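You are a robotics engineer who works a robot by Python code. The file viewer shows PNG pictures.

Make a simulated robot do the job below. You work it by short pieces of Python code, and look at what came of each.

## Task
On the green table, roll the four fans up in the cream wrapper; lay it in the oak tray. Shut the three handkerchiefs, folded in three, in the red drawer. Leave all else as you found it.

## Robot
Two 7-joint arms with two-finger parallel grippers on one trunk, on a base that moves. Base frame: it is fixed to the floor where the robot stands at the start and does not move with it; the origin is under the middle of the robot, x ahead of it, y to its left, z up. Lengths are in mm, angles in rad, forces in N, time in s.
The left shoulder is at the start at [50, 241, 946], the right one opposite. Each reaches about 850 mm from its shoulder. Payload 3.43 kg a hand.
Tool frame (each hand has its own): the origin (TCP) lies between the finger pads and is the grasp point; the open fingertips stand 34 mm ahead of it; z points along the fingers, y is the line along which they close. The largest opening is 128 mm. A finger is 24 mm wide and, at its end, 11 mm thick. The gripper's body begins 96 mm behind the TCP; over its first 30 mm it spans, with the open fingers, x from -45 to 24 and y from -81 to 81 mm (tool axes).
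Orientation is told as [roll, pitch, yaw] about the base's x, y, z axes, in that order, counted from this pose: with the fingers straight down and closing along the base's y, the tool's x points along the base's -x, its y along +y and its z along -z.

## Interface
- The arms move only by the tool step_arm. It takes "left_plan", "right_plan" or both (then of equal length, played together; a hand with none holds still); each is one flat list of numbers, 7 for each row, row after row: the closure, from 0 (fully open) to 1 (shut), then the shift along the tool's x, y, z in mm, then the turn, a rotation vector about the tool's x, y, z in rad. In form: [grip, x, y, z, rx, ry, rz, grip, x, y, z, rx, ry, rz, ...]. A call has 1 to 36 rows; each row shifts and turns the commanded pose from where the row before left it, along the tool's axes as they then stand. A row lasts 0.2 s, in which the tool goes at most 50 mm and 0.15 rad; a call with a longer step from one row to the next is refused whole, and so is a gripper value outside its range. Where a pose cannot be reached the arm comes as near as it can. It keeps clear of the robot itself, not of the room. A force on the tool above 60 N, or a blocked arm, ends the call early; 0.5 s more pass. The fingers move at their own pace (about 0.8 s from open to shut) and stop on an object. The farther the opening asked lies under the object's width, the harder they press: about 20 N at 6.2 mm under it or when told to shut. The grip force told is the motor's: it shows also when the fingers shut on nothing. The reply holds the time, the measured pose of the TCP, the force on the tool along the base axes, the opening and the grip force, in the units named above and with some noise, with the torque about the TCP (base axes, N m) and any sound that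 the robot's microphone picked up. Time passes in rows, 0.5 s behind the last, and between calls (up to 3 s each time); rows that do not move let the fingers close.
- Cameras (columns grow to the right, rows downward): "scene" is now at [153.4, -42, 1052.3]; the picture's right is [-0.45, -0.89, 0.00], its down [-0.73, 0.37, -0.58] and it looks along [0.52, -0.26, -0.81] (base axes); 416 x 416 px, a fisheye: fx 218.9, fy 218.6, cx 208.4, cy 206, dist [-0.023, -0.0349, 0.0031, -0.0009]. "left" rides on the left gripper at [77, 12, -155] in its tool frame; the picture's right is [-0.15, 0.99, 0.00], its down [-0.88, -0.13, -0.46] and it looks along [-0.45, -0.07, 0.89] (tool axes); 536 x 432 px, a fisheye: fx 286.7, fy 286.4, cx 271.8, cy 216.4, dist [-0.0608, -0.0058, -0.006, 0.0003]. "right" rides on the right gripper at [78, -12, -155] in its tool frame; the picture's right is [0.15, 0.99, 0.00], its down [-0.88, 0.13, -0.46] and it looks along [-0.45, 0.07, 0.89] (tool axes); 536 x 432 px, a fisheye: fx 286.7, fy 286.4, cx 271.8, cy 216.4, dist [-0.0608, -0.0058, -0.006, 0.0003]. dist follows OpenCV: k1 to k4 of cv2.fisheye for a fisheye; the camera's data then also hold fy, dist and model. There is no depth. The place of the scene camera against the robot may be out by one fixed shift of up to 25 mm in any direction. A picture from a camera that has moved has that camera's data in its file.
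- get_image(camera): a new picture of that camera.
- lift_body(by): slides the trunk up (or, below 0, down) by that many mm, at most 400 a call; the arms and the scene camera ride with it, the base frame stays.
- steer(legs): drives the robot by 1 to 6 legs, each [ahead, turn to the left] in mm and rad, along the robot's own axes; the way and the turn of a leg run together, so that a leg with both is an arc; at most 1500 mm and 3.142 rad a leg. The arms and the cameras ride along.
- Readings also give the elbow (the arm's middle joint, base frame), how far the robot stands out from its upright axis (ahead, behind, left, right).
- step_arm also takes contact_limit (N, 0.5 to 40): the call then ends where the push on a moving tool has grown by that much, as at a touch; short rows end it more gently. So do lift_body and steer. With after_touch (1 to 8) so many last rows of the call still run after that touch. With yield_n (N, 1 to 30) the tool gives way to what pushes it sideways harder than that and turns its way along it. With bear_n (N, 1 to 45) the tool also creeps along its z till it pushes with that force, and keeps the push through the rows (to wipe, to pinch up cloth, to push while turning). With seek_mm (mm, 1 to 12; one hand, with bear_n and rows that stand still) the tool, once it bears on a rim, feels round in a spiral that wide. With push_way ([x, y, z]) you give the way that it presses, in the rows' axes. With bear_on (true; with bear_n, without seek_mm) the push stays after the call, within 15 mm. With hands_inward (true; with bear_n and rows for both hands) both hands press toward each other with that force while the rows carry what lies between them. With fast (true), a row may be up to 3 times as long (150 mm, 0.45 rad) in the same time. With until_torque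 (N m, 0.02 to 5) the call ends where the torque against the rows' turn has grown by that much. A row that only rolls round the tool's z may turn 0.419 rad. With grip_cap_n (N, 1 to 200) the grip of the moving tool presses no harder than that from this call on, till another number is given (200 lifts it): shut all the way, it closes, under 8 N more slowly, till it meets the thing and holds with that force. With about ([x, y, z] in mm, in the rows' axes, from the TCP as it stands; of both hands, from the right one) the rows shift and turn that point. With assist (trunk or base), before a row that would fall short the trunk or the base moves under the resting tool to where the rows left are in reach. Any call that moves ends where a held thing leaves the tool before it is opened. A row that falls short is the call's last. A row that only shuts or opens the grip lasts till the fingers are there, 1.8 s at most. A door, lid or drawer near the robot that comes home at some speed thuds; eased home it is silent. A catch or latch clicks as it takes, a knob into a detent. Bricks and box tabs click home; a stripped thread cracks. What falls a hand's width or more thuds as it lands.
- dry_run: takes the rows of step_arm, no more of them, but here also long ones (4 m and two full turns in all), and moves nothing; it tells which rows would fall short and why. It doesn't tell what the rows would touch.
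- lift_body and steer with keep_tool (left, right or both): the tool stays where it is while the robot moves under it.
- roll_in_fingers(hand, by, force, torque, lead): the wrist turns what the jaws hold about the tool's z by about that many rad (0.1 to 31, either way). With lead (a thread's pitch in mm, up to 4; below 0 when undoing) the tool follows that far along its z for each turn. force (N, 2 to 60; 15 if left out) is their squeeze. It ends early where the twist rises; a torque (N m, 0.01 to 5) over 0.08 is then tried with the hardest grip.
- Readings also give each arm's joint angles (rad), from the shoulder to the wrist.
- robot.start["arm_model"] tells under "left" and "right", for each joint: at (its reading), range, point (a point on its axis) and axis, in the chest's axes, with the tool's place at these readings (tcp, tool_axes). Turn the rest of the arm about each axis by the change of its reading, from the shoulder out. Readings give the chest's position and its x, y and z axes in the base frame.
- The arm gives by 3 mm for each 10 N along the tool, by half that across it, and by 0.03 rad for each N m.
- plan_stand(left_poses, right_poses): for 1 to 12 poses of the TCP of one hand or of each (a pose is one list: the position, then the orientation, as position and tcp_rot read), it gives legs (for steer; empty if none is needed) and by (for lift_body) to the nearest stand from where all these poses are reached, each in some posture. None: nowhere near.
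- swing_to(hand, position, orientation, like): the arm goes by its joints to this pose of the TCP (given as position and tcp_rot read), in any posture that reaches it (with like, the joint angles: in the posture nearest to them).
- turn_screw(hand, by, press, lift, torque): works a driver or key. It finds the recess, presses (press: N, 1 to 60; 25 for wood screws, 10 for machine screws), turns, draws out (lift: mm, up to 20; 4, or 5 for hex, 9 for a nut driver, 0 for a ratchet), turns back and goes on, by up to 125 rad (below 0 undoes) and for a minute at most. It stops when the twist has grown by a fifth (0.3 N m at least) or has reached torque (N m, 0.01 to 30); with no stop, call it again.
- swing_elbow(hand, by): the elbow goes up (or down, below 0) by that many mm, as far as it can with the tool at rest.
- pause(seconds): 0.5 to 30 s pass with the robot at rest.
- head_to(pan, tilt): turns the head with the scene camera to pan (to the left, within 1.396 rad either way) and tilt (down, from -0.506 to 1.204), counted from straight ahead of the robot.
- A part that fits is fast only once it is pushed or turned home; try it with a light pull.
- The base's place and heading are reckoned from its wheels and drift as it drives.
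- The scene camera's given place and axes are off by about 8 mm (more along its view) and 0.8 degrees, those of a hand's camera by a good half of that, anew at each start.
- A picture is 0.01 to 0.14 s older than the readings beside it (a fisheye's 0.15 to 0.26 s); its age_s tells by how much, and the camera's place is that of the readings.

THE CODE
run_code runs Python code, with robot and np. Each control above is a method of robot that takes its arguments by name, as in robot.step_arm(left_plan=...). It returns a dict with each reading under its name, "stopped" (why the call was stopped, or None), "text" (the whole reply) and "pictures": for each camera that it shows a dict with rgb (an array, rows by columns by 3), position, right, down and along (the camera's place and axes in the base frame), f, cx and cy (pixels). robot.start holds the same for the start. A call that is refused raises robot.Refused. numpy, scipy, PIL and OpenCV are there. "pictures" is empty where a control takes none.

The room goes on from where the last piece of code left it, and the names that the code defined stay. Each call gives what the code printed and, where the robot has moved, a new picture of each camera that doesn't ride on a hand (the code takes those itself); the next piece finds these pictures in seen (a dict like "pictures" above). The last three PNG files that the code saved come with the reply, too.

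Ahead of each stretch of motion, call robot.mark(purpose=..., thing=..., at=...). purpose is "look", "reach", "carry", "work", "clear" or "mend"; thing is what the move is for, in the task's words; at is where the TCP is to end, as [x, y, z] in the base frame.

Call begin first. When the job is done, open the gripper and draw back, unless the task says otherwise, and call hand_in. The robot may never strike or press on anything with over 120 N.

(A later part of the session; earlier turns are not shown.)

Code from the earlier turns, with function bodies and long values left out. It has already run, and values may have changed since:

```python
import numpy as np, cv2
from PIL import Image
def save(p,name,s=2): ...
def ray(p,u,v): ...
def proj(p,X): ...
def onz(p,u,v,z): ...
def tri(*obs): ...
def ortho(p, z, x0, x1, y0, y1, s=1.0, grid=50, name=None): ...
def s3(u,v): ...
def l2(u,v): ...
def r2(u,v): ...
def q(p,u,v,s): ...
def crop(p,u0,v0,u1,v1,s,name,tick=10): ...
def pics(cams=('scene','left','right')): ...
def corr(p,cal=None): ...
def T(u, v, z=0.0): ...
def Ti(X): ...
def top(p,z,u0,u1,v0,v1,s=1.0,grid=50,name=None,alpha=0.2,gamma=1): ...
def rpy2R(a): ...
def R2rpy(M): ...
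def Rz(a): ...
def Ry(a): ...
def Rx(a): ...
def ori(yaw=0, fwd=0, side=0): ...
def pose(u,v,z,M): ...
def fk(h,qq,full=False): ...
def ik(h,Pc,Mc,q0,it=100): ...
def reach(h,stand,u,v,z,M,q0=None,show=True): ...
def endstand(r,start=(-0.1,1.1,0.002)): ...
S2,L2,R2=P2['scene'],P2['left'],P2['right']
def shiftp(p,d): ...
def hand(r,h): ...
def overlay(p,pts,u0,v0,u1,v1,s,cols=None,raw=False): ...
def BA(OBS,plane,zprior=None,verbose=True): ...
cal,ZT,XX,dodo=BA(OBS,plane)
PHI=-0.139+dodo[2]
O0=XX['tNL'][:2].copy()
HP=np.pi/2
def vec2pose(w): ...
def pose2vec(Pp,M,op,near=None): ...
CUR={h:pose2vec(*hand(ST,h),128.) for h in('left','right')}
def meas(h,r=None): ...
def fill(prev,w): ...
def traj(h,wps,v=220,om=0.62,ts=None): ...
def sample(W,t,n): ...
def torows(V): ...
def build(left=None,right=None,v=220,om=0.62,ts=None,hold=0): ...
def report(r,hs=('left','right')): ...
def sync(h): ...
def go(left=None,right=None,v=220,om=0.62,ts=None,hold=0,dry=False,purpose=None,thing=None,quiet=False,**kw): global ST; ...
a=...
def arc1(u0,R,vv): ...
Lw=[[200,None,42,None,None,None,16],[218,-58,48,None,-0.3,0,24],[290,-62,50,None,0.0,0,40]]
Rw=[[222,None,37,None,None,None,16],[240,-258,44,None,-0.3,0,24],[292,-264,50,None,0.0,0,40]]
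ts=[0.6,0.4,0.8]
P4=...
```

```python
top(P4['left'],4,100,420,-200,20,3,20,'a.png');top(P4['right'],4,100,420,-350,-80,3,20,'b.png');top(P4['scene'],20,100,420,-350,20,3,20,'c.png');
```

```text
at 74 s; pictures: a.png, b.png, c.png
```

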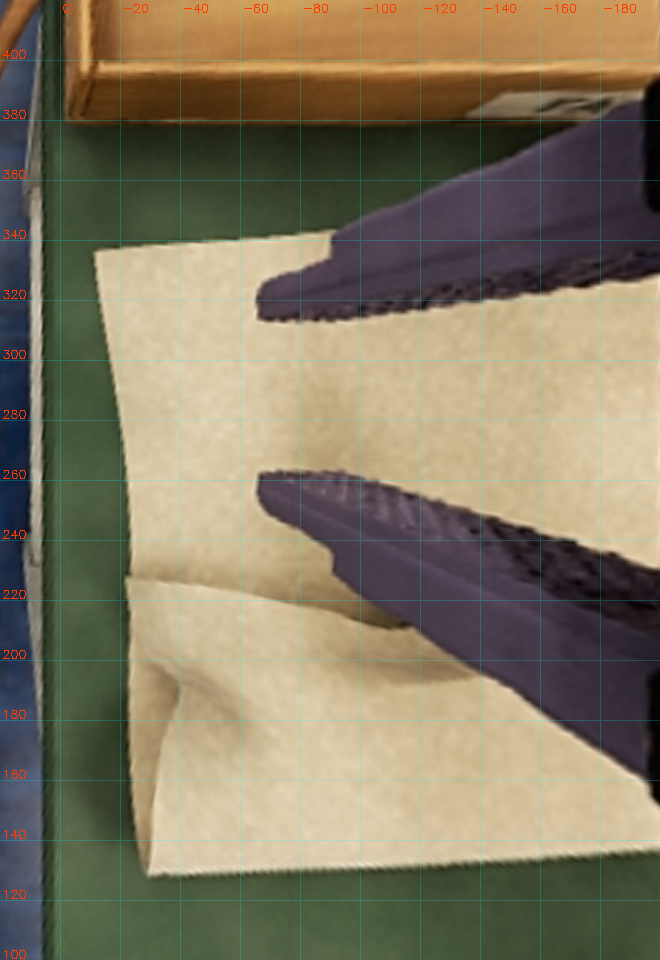

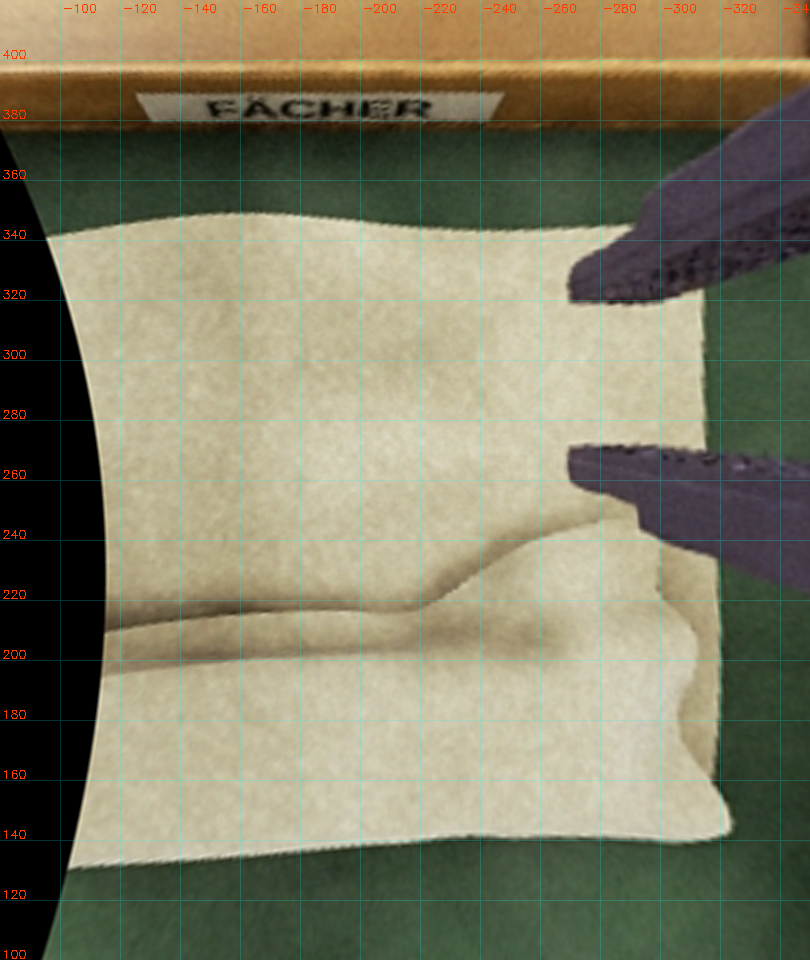

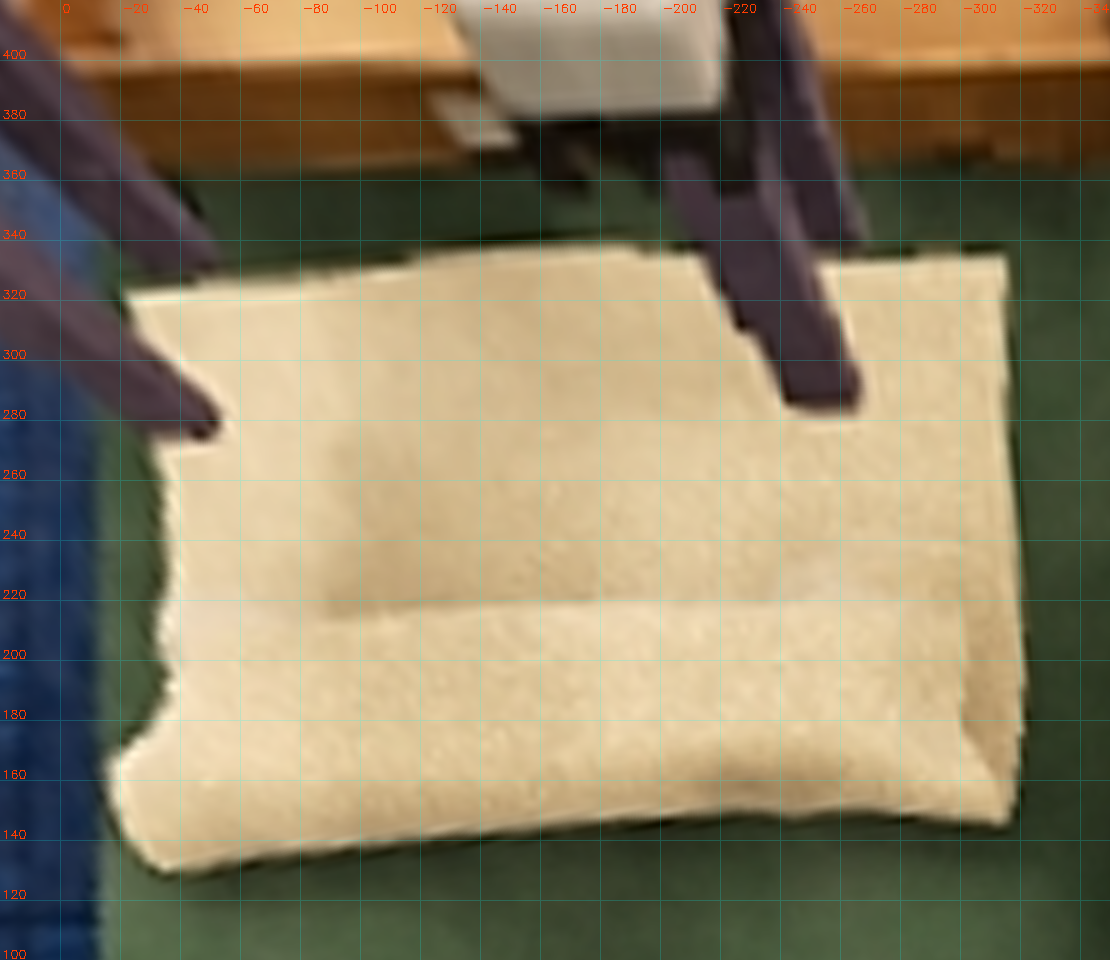

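```python
def pinch(left=None,right=None,force=7,thing='cloth',purpose='work',tclose=0.8):
    hs=[h for h,x in(('left',left),('right',right)) if x]
    robot.mark(purpose=purpose,thing=thing,at=[float(x) for x in vec2pose(CUR[hs[-1]])[0]])
    w=[[None]*7,[None]*6+[0]]
    r=go(left=w if left else None,right=w if right else None,ts=[0.6,tclose],hold=3,bear_n=force)
    return r
sync('left');sync('right')
go(left=[[311,-62,22,3*HP,0,0,40],[313,-62,3.5]],right=[[314,-265,22,-HP,0,0,40],[316,-265,3.5]],ts=[0.5,0.5],purpose='reach',thing='cream wrapper')
pinch(1,1,thing='cream wrapper')
P4=pics(); save(P4['left'],'left.png'); save(P4['right'],'right.png')
a=np.hstack([top(P4['left'],4,100,400,-150,10,3,20),top(P4['right'],4,100,400,-340,-120,3,20)]); Image.fromarray(a).save('a.png')
```

```text
t 75.4 stopped: None
  left tip [312.4 -61.9   4.3] ang [ 4.715  0.    -0.002] w 40.1 gf 0.0 F [-2.7, -0.1, 4.6] q [ 1.49  0.26 -1.8   0.81 -1.45  1.33  1.77] err [-0.6  0.1  0.8]
  right tip [ 316.  -265.2    4.4] ang [-1.568  0.005  0.   ] w 40.5 gf 0.1 F [-0.1, 0.7, 3.4] q [ 1.45  0.09 -1.71  1.02 -1.6   1.38 -0.29] err [ 0.  -0.2  0.9]
t 79.9 stopped: None
  left tip [312.5 -61.8   4.3] ang [ 4.708 -0.002 -0.002] w 2.4 gf 14.9 F [0.1, -0.4, 6.3] q [ 1.49  0.26 -1.8   0.8  -1.45  1.34  1.76] err [-0.5  0.2  0.8]
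  right tip [ 317.5 -264.8    4.3] ang [-1.567  0.009  0.004] w 2.4 gf 18.9 F [1.3, 1.5, 5.9] q [ 1.45  0.09 -1.71  1.02 -1.6   1.37 -0.29] err [1.5 0.2 0.8]
at 80 s; pictures: scene, left.png, right.png, a.png
```

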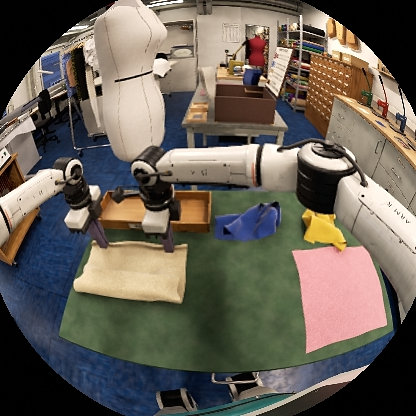

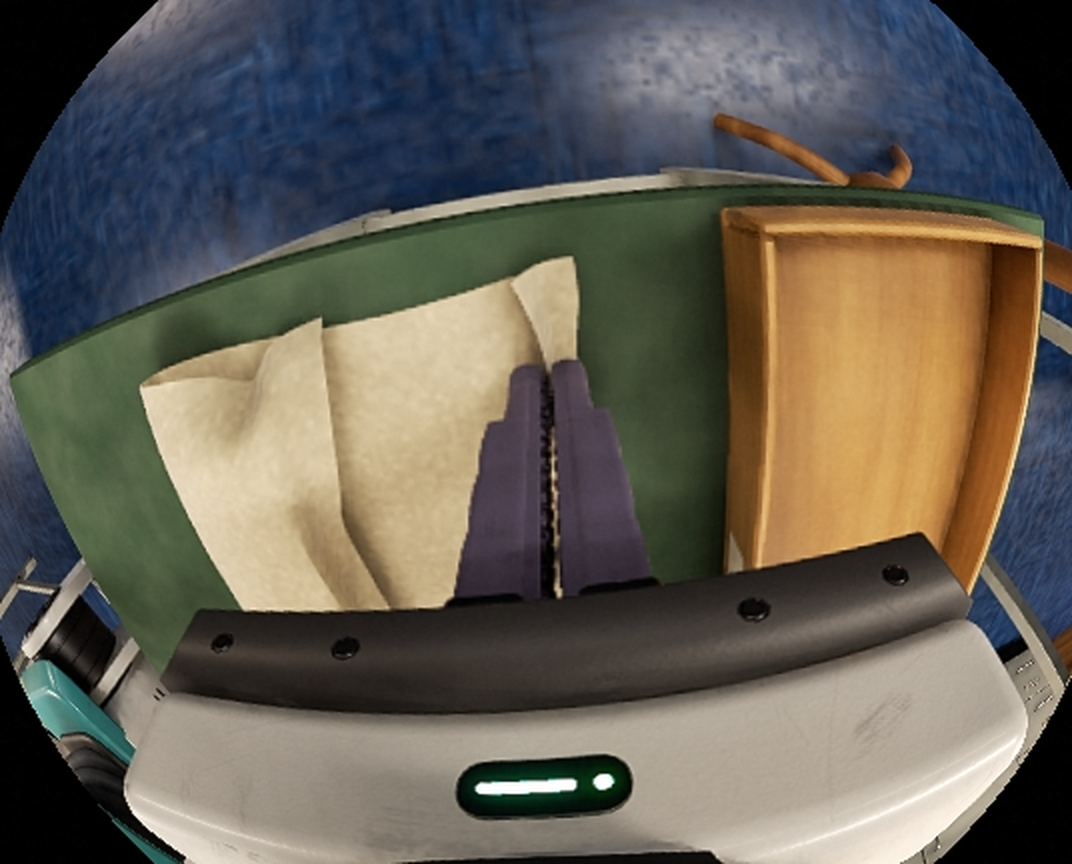

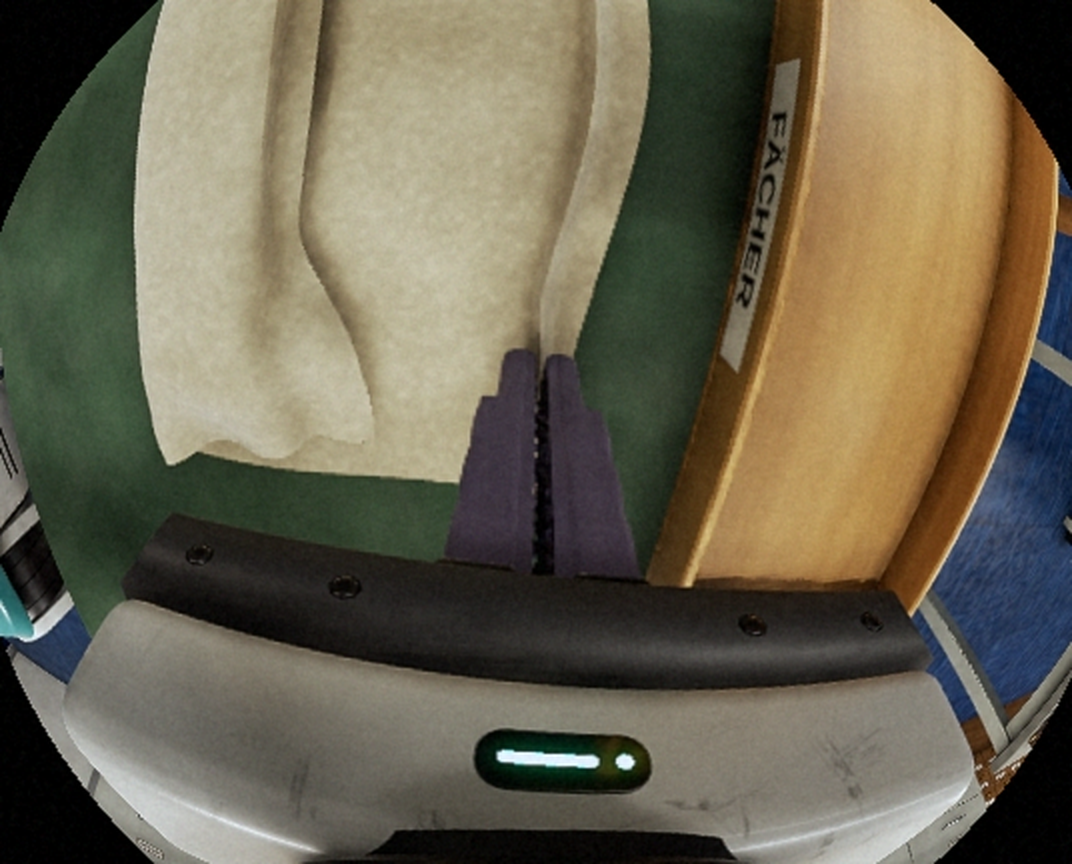

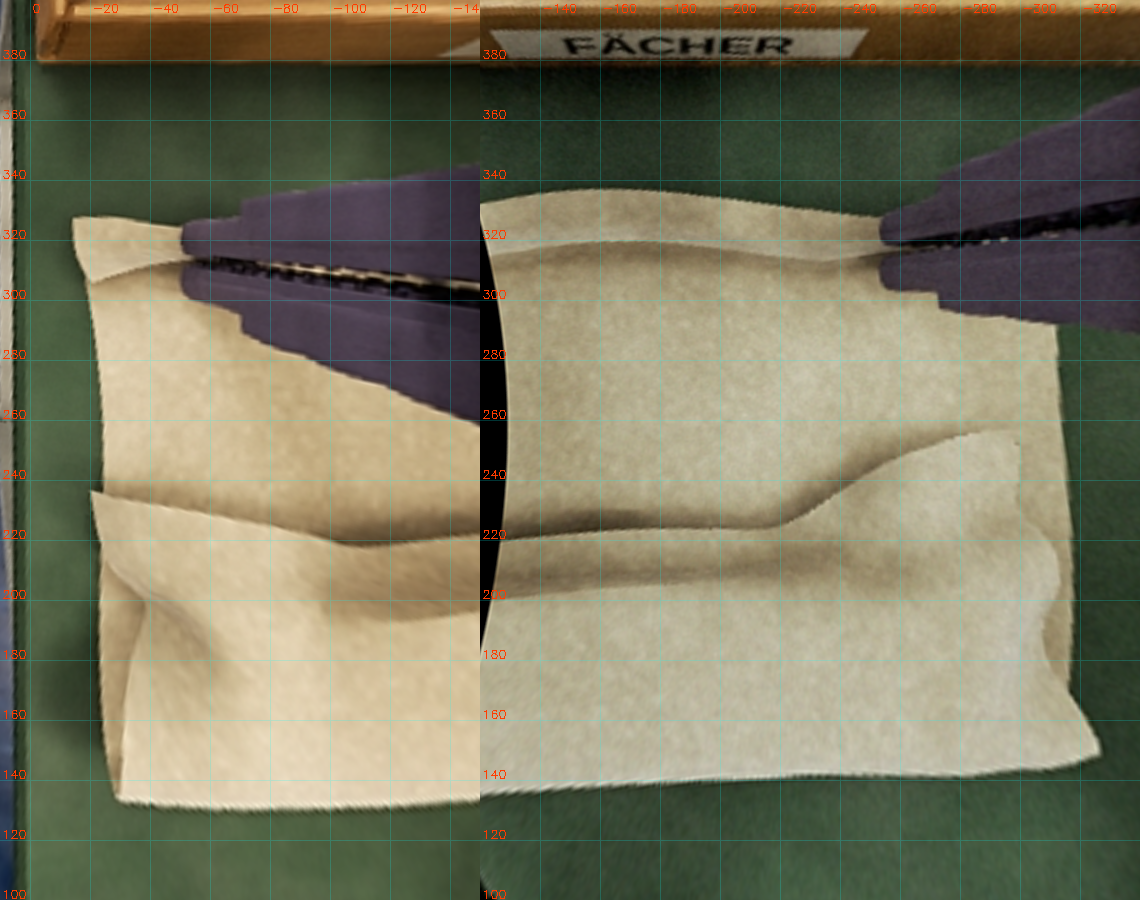

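```python
def arc2(u0,R,vv):
    w=[]
    for th,fw in ((22,0.02),(55,0.06),(90,0.12)):
        t=np.radians(th); w.append([u0+R*np.cos(t),vv,4+R*np.sin(t),None,fw,0])
    r2=R-33
    for th,fw in ((45,0.25),(88,0.4)):
        t=np.radians(th); w.append([u0-(r2+3)*np.sin(t),vv,37+(r2+2)*np.cos(t),None,fw,0])
    return w
Lw=arc2(207,101,-62); Rw=arc2(212,101,-265)
print(np.array(Lw,float).round(1),np.array(Rw,float).round(1))
ts=[0.5,0.6,0.6,0.6,0.7]
if go(left=Lw,right=Rw,ts=ts,dry=True):
    go(left=Lw,right=Rw,ts=ts,purpose='work',thing='cream wrapper')
    P4=pics(); save(P4['left'],'left.png'); save(P4['right'],'right.png'); crop(P4['scene'],40,200,220,380,5,'a.png')
```

```text
[[300.6 -62.   41.8   nan   0.    0. ]
 [264.9 -62.   86.7   nan   0.1   0. ]
 [207.  -62.  105.    nan   0.1   0. ]
 [156.8 -62.   86.5   nan   0.2   0. ]
 [136.  -62.   39.4   nan   0.4   0. ]] [[ 305.6 -265.    41.8    nan    0.     0. ]
 [ 269.9 -265.    86.7    nan    0.1    0. ]
 [ 212.  -265.   105.     nan    0.1    0. ]
 [ 161.8 -265.    86.5    nan    0.2    0. ]
 [ 141.  -265.    39.4    nan    0.4    0. ]]
15 rows; every row is in reach
t 83.4 stopped: None
  left tip [136.3 -62.5  38.2] ang [4.714 0.401 0.004] w 2.4 gf 14.5 F [-2.4, -0.7, 2.2] q [ 1.6   1.13 -1.92  2.21 -2.08  1.04  2.46] err [ 0.3 -0.5 -1.3]
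  right tip [ 140.5 -265.    36.7] ang [-1.565  0.393 -0.002] w 2.4 gf 19.3 F [-0.3, 1.3, 2.1] q [ 1.61 -0.05 -1.87  1.84 -1.92  1.52  0.72] err [-0.6  0.  -2.8]
at 84 s; pictures: scene, left.png, right.png, a.png
```

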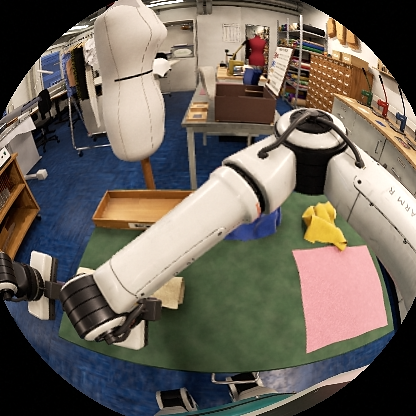

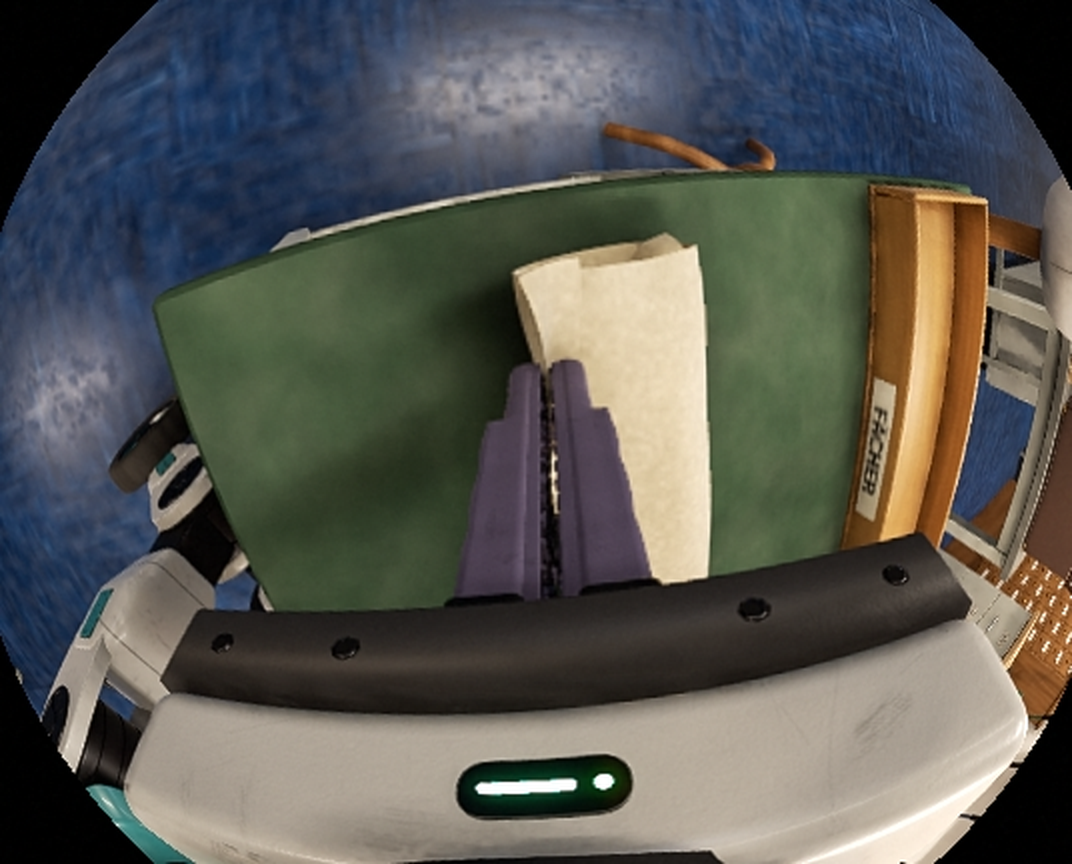

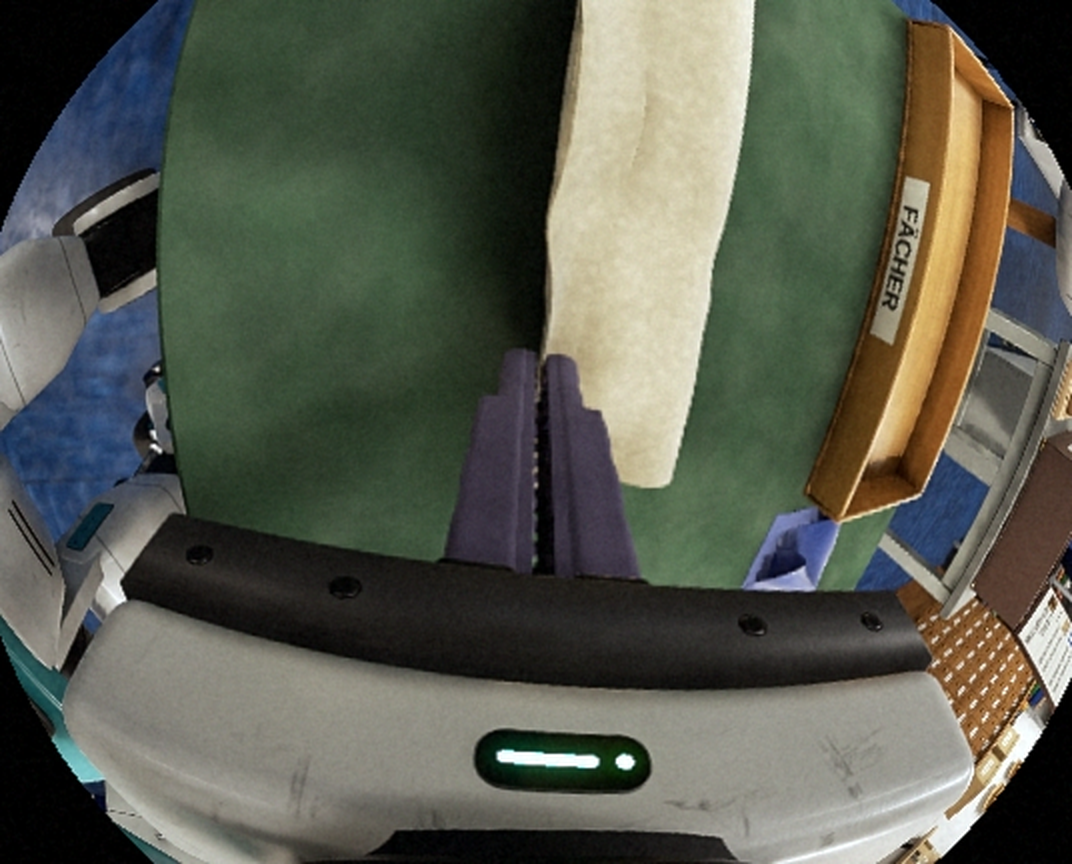

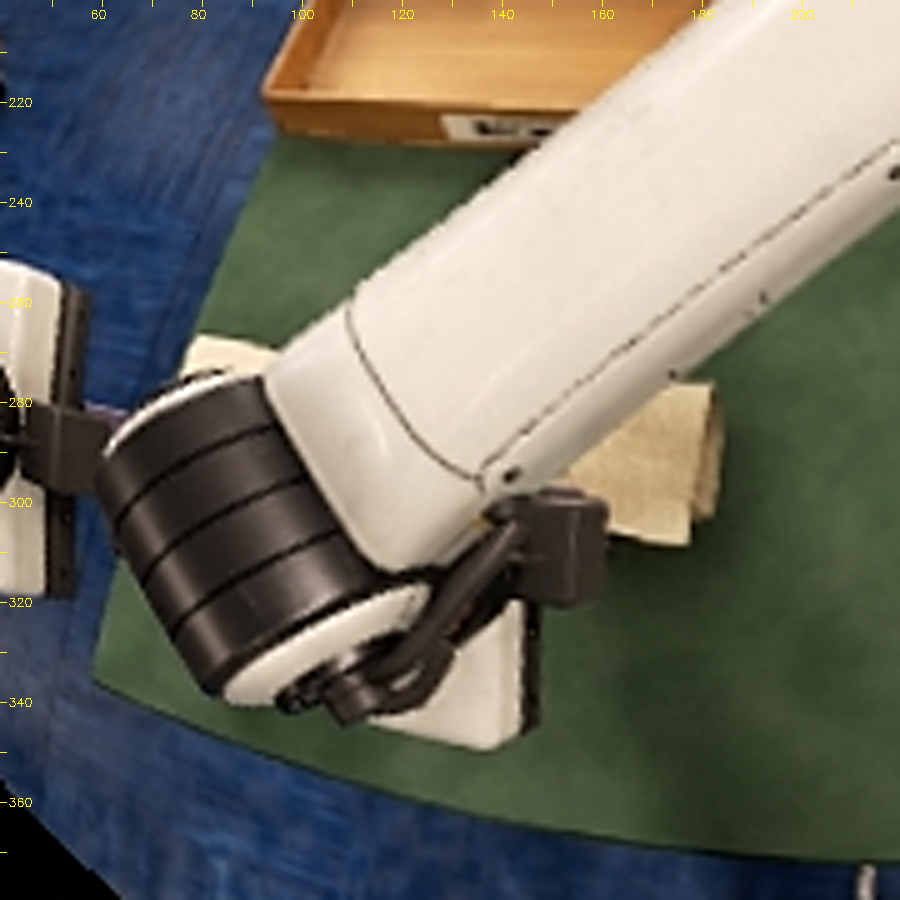

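```python
a=np.hstack([top(P4['left'],32,80,280,-170,10,4,20,gamma=1.5),top(P4['right'],32,80,280,-340,-120,4,20,gamma=1.5)]); Image.fromarray(a).save('a.png')
crop(P4['left'],240,100,370,200,8,'b.png')
```

```text
at 84 s; pictures: a.png, b.png
```

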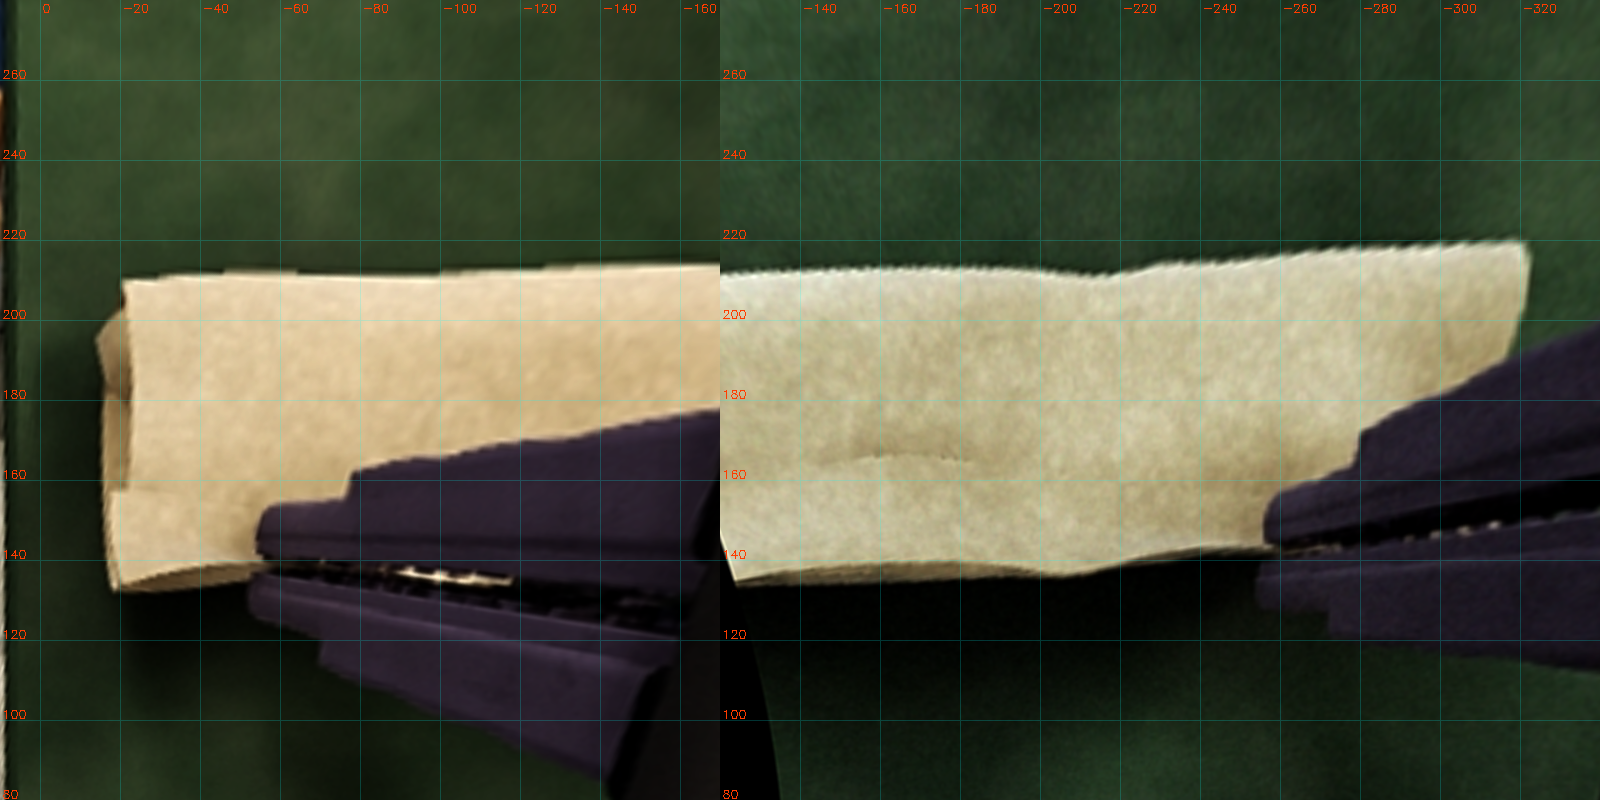

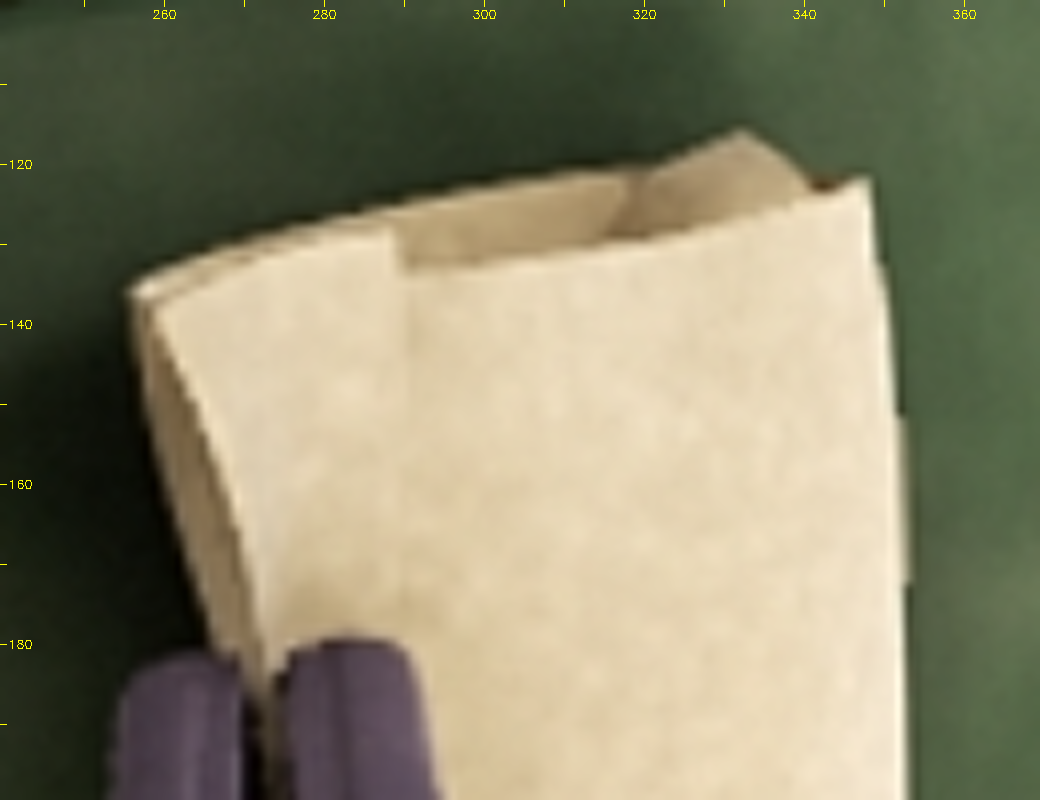

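```python
sync('left');sync('right')
go(left=[[130,None,31,None,0.4]],right=[[134,None,30,None,0.39]],ts=[0.4],purpose='work',thing='cream wrapper',quiet=True)
Lw=[[None]*6+[16],[108,-62,33,None,0.33,0,24],[95,-62,75,None,0.05,0,60]]
Rw=[[None]*6+[16],[112,-265,32,None,0.33,0,24],[110,-330,90,None,0.05,0,60]]
ts=[0.6,0.5,0.8]
if go(left=Lw,right=Rw,ts=ts,dry=True):
    go(left=Lw,right=Rw,ts=ts,purpose='clear',thing='cream wrapper')
    P4=pics(); save(P4['left'],'left.png'); save(P4['right'],'right.png')
```

```text
10 rows; every row is in reach
t 88.2 stopped: None
  left tip [ 94.2 -62.1  74.9] ang [ 4.707  0.045 -0.004] w 60.2 gf 0.0 F [-1.6, 0.5, 1.3] q [ 1.75  1.01 -1.87  2.06 -1.58  1.36  2.27] err [-0.8 -0.1 -0.1]
  right tip [ 109.1 -329.8   89.9] ang [-1.563  0.052  0.003] w 60.5 gf 0.1 F [-0.7, 1.0, -0.4] q [ 1.63  0.28 -1.66  2.04 -1.6   1.5   0.52] err [-0.9  0.2 -0.1]
at 88 s; pictures: scene, left.png, right.png
```

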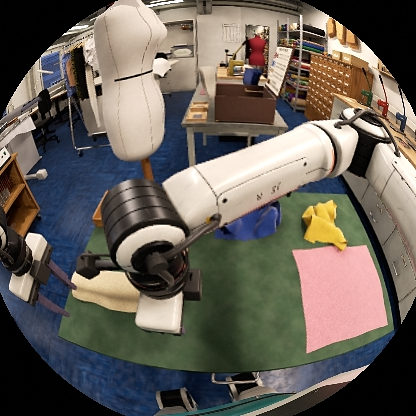

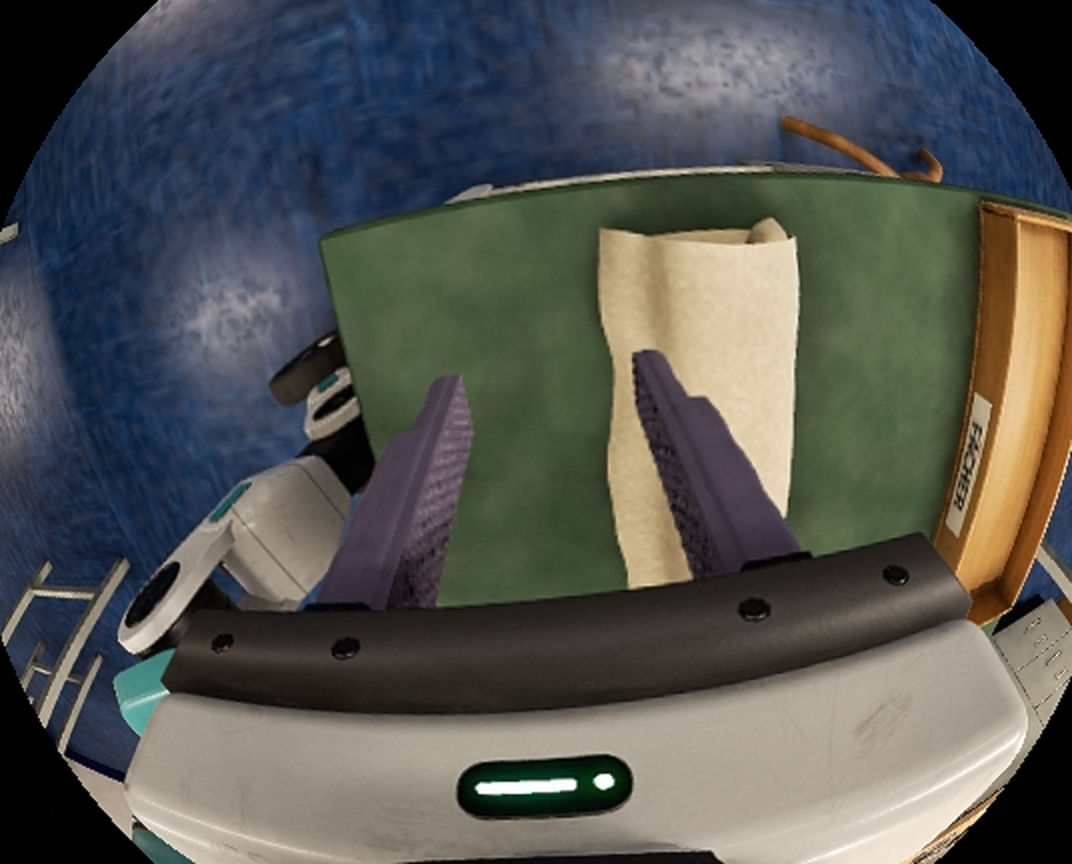

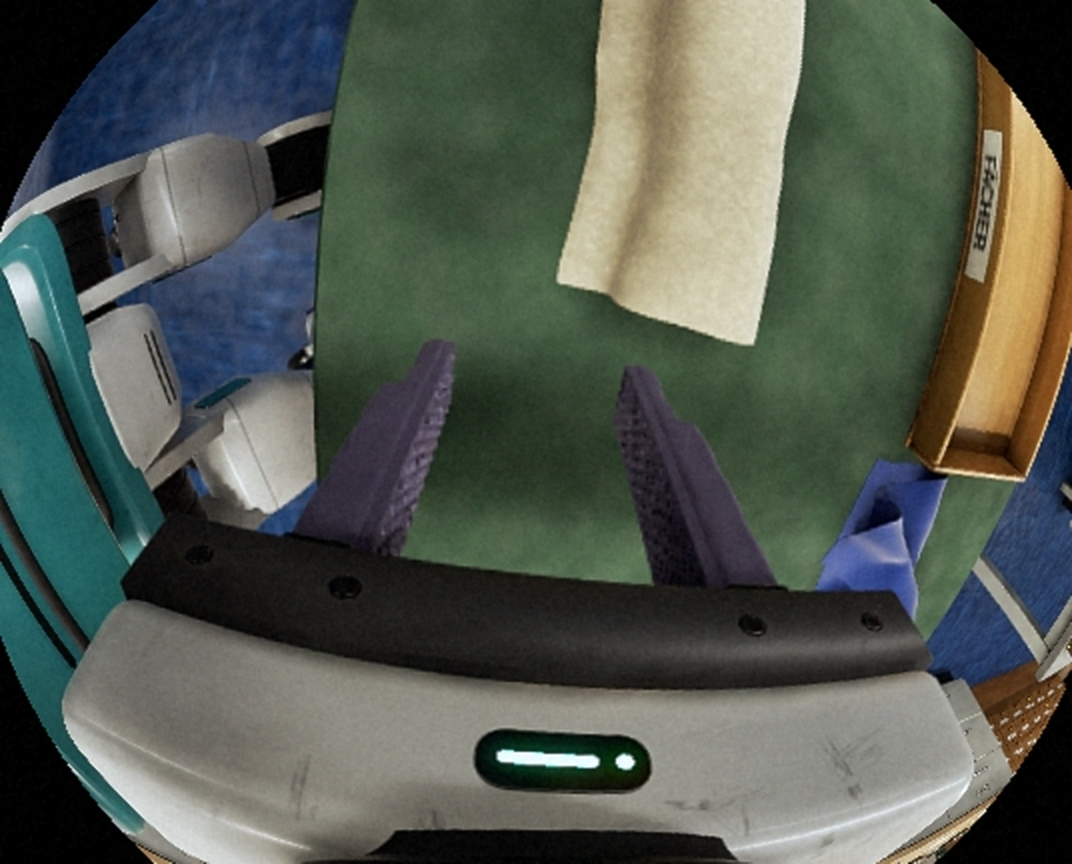

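```python
top(P4['left'],4,80,280,-170,10,4,20,'a.png',gamma=1.5)
robot.mark(purpose='reach',thing='rolled wrapper',at=[float(x) for x in T(199,-183,109)])
ST=robot.steer(legs=[[0,-0.34]]); sync('left');sync('right'); report(ST); print(ST['robot x, y, heading'])
P5=pics(); save(P5['left'],'left.png'); top(P5['scene'],0,-60,640,-980,60,1.25,50,'b.png');
```

```text
t 90.0 stopped: None
  left tip [ 202.  -187.4   74.7] ang [ 4.358  0.043 -0.018] w 60.2 gf 0.0 F [-2.0, 1.8, 2.2] q [ 1.75  1.01 -1.87  2.06 -1.58  1.36  2.27] err [0. 0. 0.]
  right tip [ 124.2 -444.3   90.1] ang [-1.92   0.051 -0.019] w 60.5 gf 0.0 F [0.3, 0.5, -0.7] q [ 1.63  0.28 -1.66  2.04 -1.6   1.51  0.53] err [0. 0. 0.]
[220.7, -122.4, -0.142]
at 90 s; pictures: scene, a.png, left.png, b.png
```

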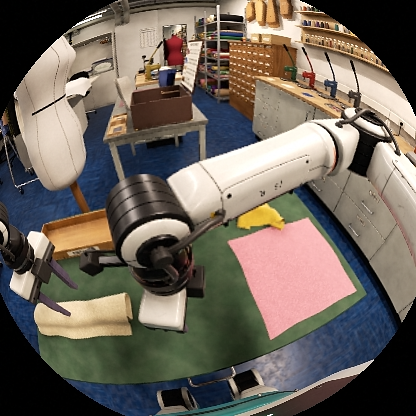

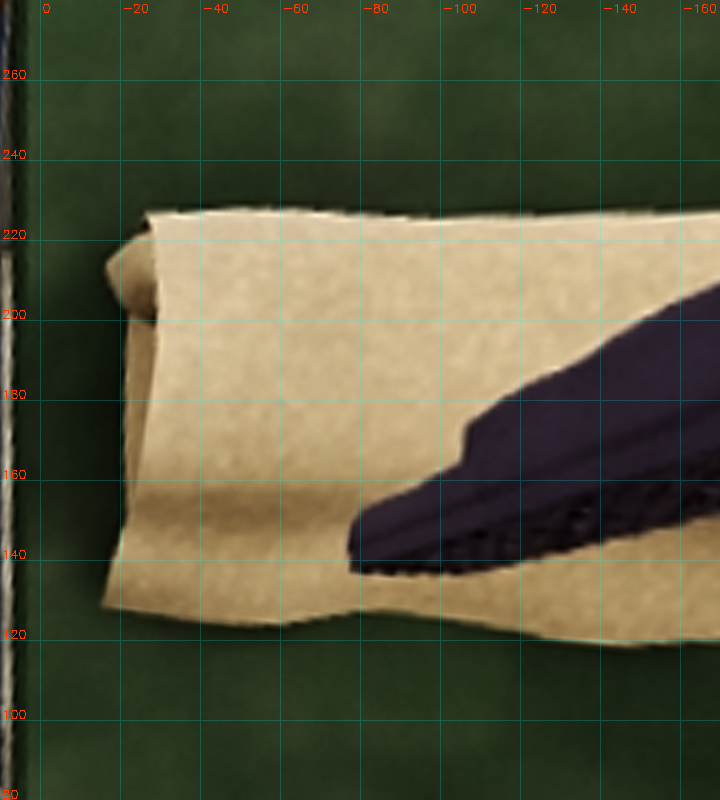

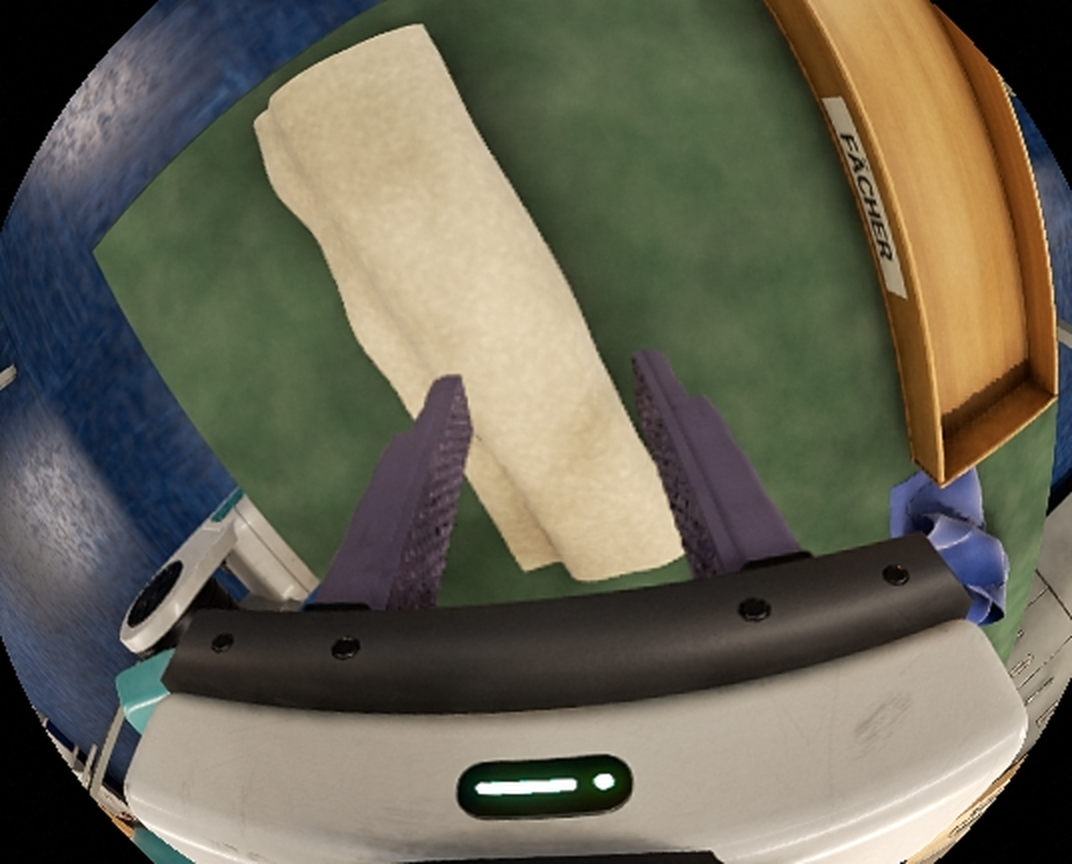

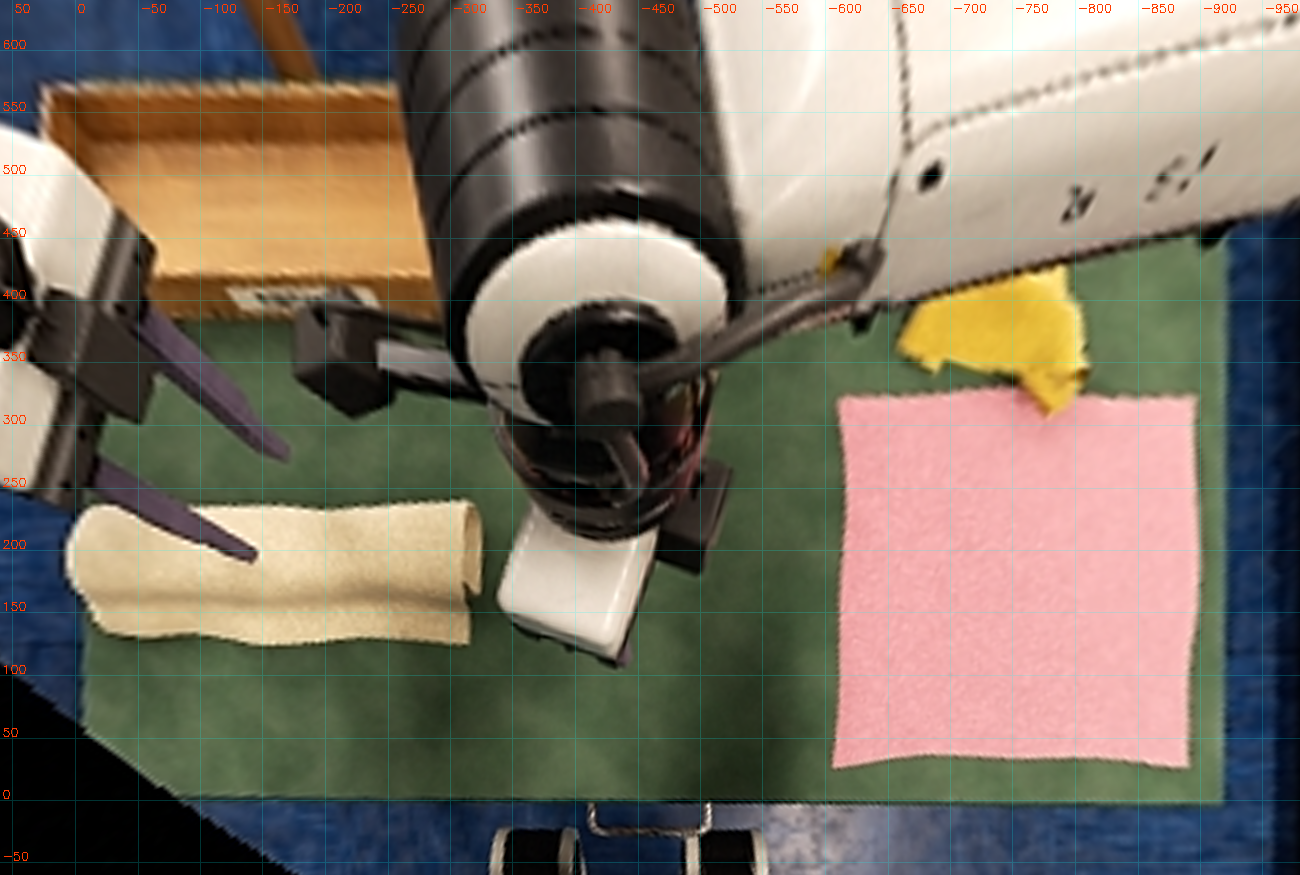

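```python
def refine(p,u,v,w=3):
    g=cv2.cvtColor(p['rgb'],cv2.COLOR_RGB2GRAY).astype(np.float32)
    c=np.array([[[u,v]]],np.float32); cv2.cornerSubPix(g,c,(w,w),(-1,-1),(3,40,0.01)); return c[0,0]
def tz(p,u,v,z=3): return Ti(onz(corr(p),u,v,ZT+z))
def rereg(old,new):
    # old: true table coords; new: coords as now measured in the present frame
    global O0,PHI
    old=np.array(old)[:,:2]; B=T(np.array(new)[:,0],np.array(new)[:,1])[:,:2]
    a=old-old.mean(0); b=B-B.mean(0)
    ph=np.arctan2((a[:,0]*b[:,1]-a[:,1]*b[:,0]).sum(),(a*b).sum())
    o=B.mean(0)-Rz(ph)[:2,:2]@old.mean(0)
    print('dphi',ph-PHI,'dO',o-O0); PHI=ph;O0=o
    print('res',(Ti(np.c_[B,np.zeros(len(B))])[:,:2]-old).round(1).tolist())
    for h in CUR: sync(h)
S5=P5['scene']
old=[];new=[]
for k,g in (('pNL',(27,-606)),('pNR',(26,-889)),('pFL',(321,-610)),('pFR',(322,-896))):
    a=refine(S2,*proj(corr(S2),XX[k])); b=refine(S5,*proj(corr(S5),T(*g,0)))
    old.append(tz(S2,*a)); new.append(tz(S5,*b)); print(k,old[-1].round(1),new[-1].round(1))
print('tNL now',tz(P5['left'],93/2-.25,250/2-.25), 'before',tz(P4['left'],321/2-.25,238/2-.25))
old+= [tz(P4['left'],321/2-.25,238/2-.25)]*2; new+=[tz(P5['left'],93/2-.25,250/2-.25)]*2
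rereg(old,new)
a=np.vstack([top(P5['left'],45,360,560,-400,20,3,20),top(P5['left'],30,100,260,-400,20,3,20,gamma=1.6)]); Image.fromarray(a).save('a.png')
print(CUR)
```

```text
pNL [  25.  -598.3    3. ] [  25.7 -605.1    3. ]
pNR [  28.8 -881.9    3. ] [  26.5 -888.4    3. ]
pFL [ 319.1 -597.1    3. ] [ 317.9 -608.9    3. ]
pFR [ 324.2 -881.6    3. ] [ 321.2 -892.9    3. ]
tNL now [ 8.62838343 -0.98469473  3.        ] before [0.34852962 4.60968229 3.        ]
dphi -0.013321909152456374 dO [ 7.38756339 -7.48635735]
res [[0.3, -0.1], [1.1, 0.3], [-1.5, -1.2], [0.4, -0.7], [-0.1, 0.8], [-0.1, 0.8]]
{'left': array([ 196.08546325, -178.40257293,   74.71364112,    4.37116367,    0.04361838,   -0.01762472,   60.        ]), 'right': array([ 121.67254394, -436.3246111 ,   90.12558706,   -1.90699855,    0.05097408,   -0.01783028,   60.        ])}
at 90 s; pictures: a.png
```

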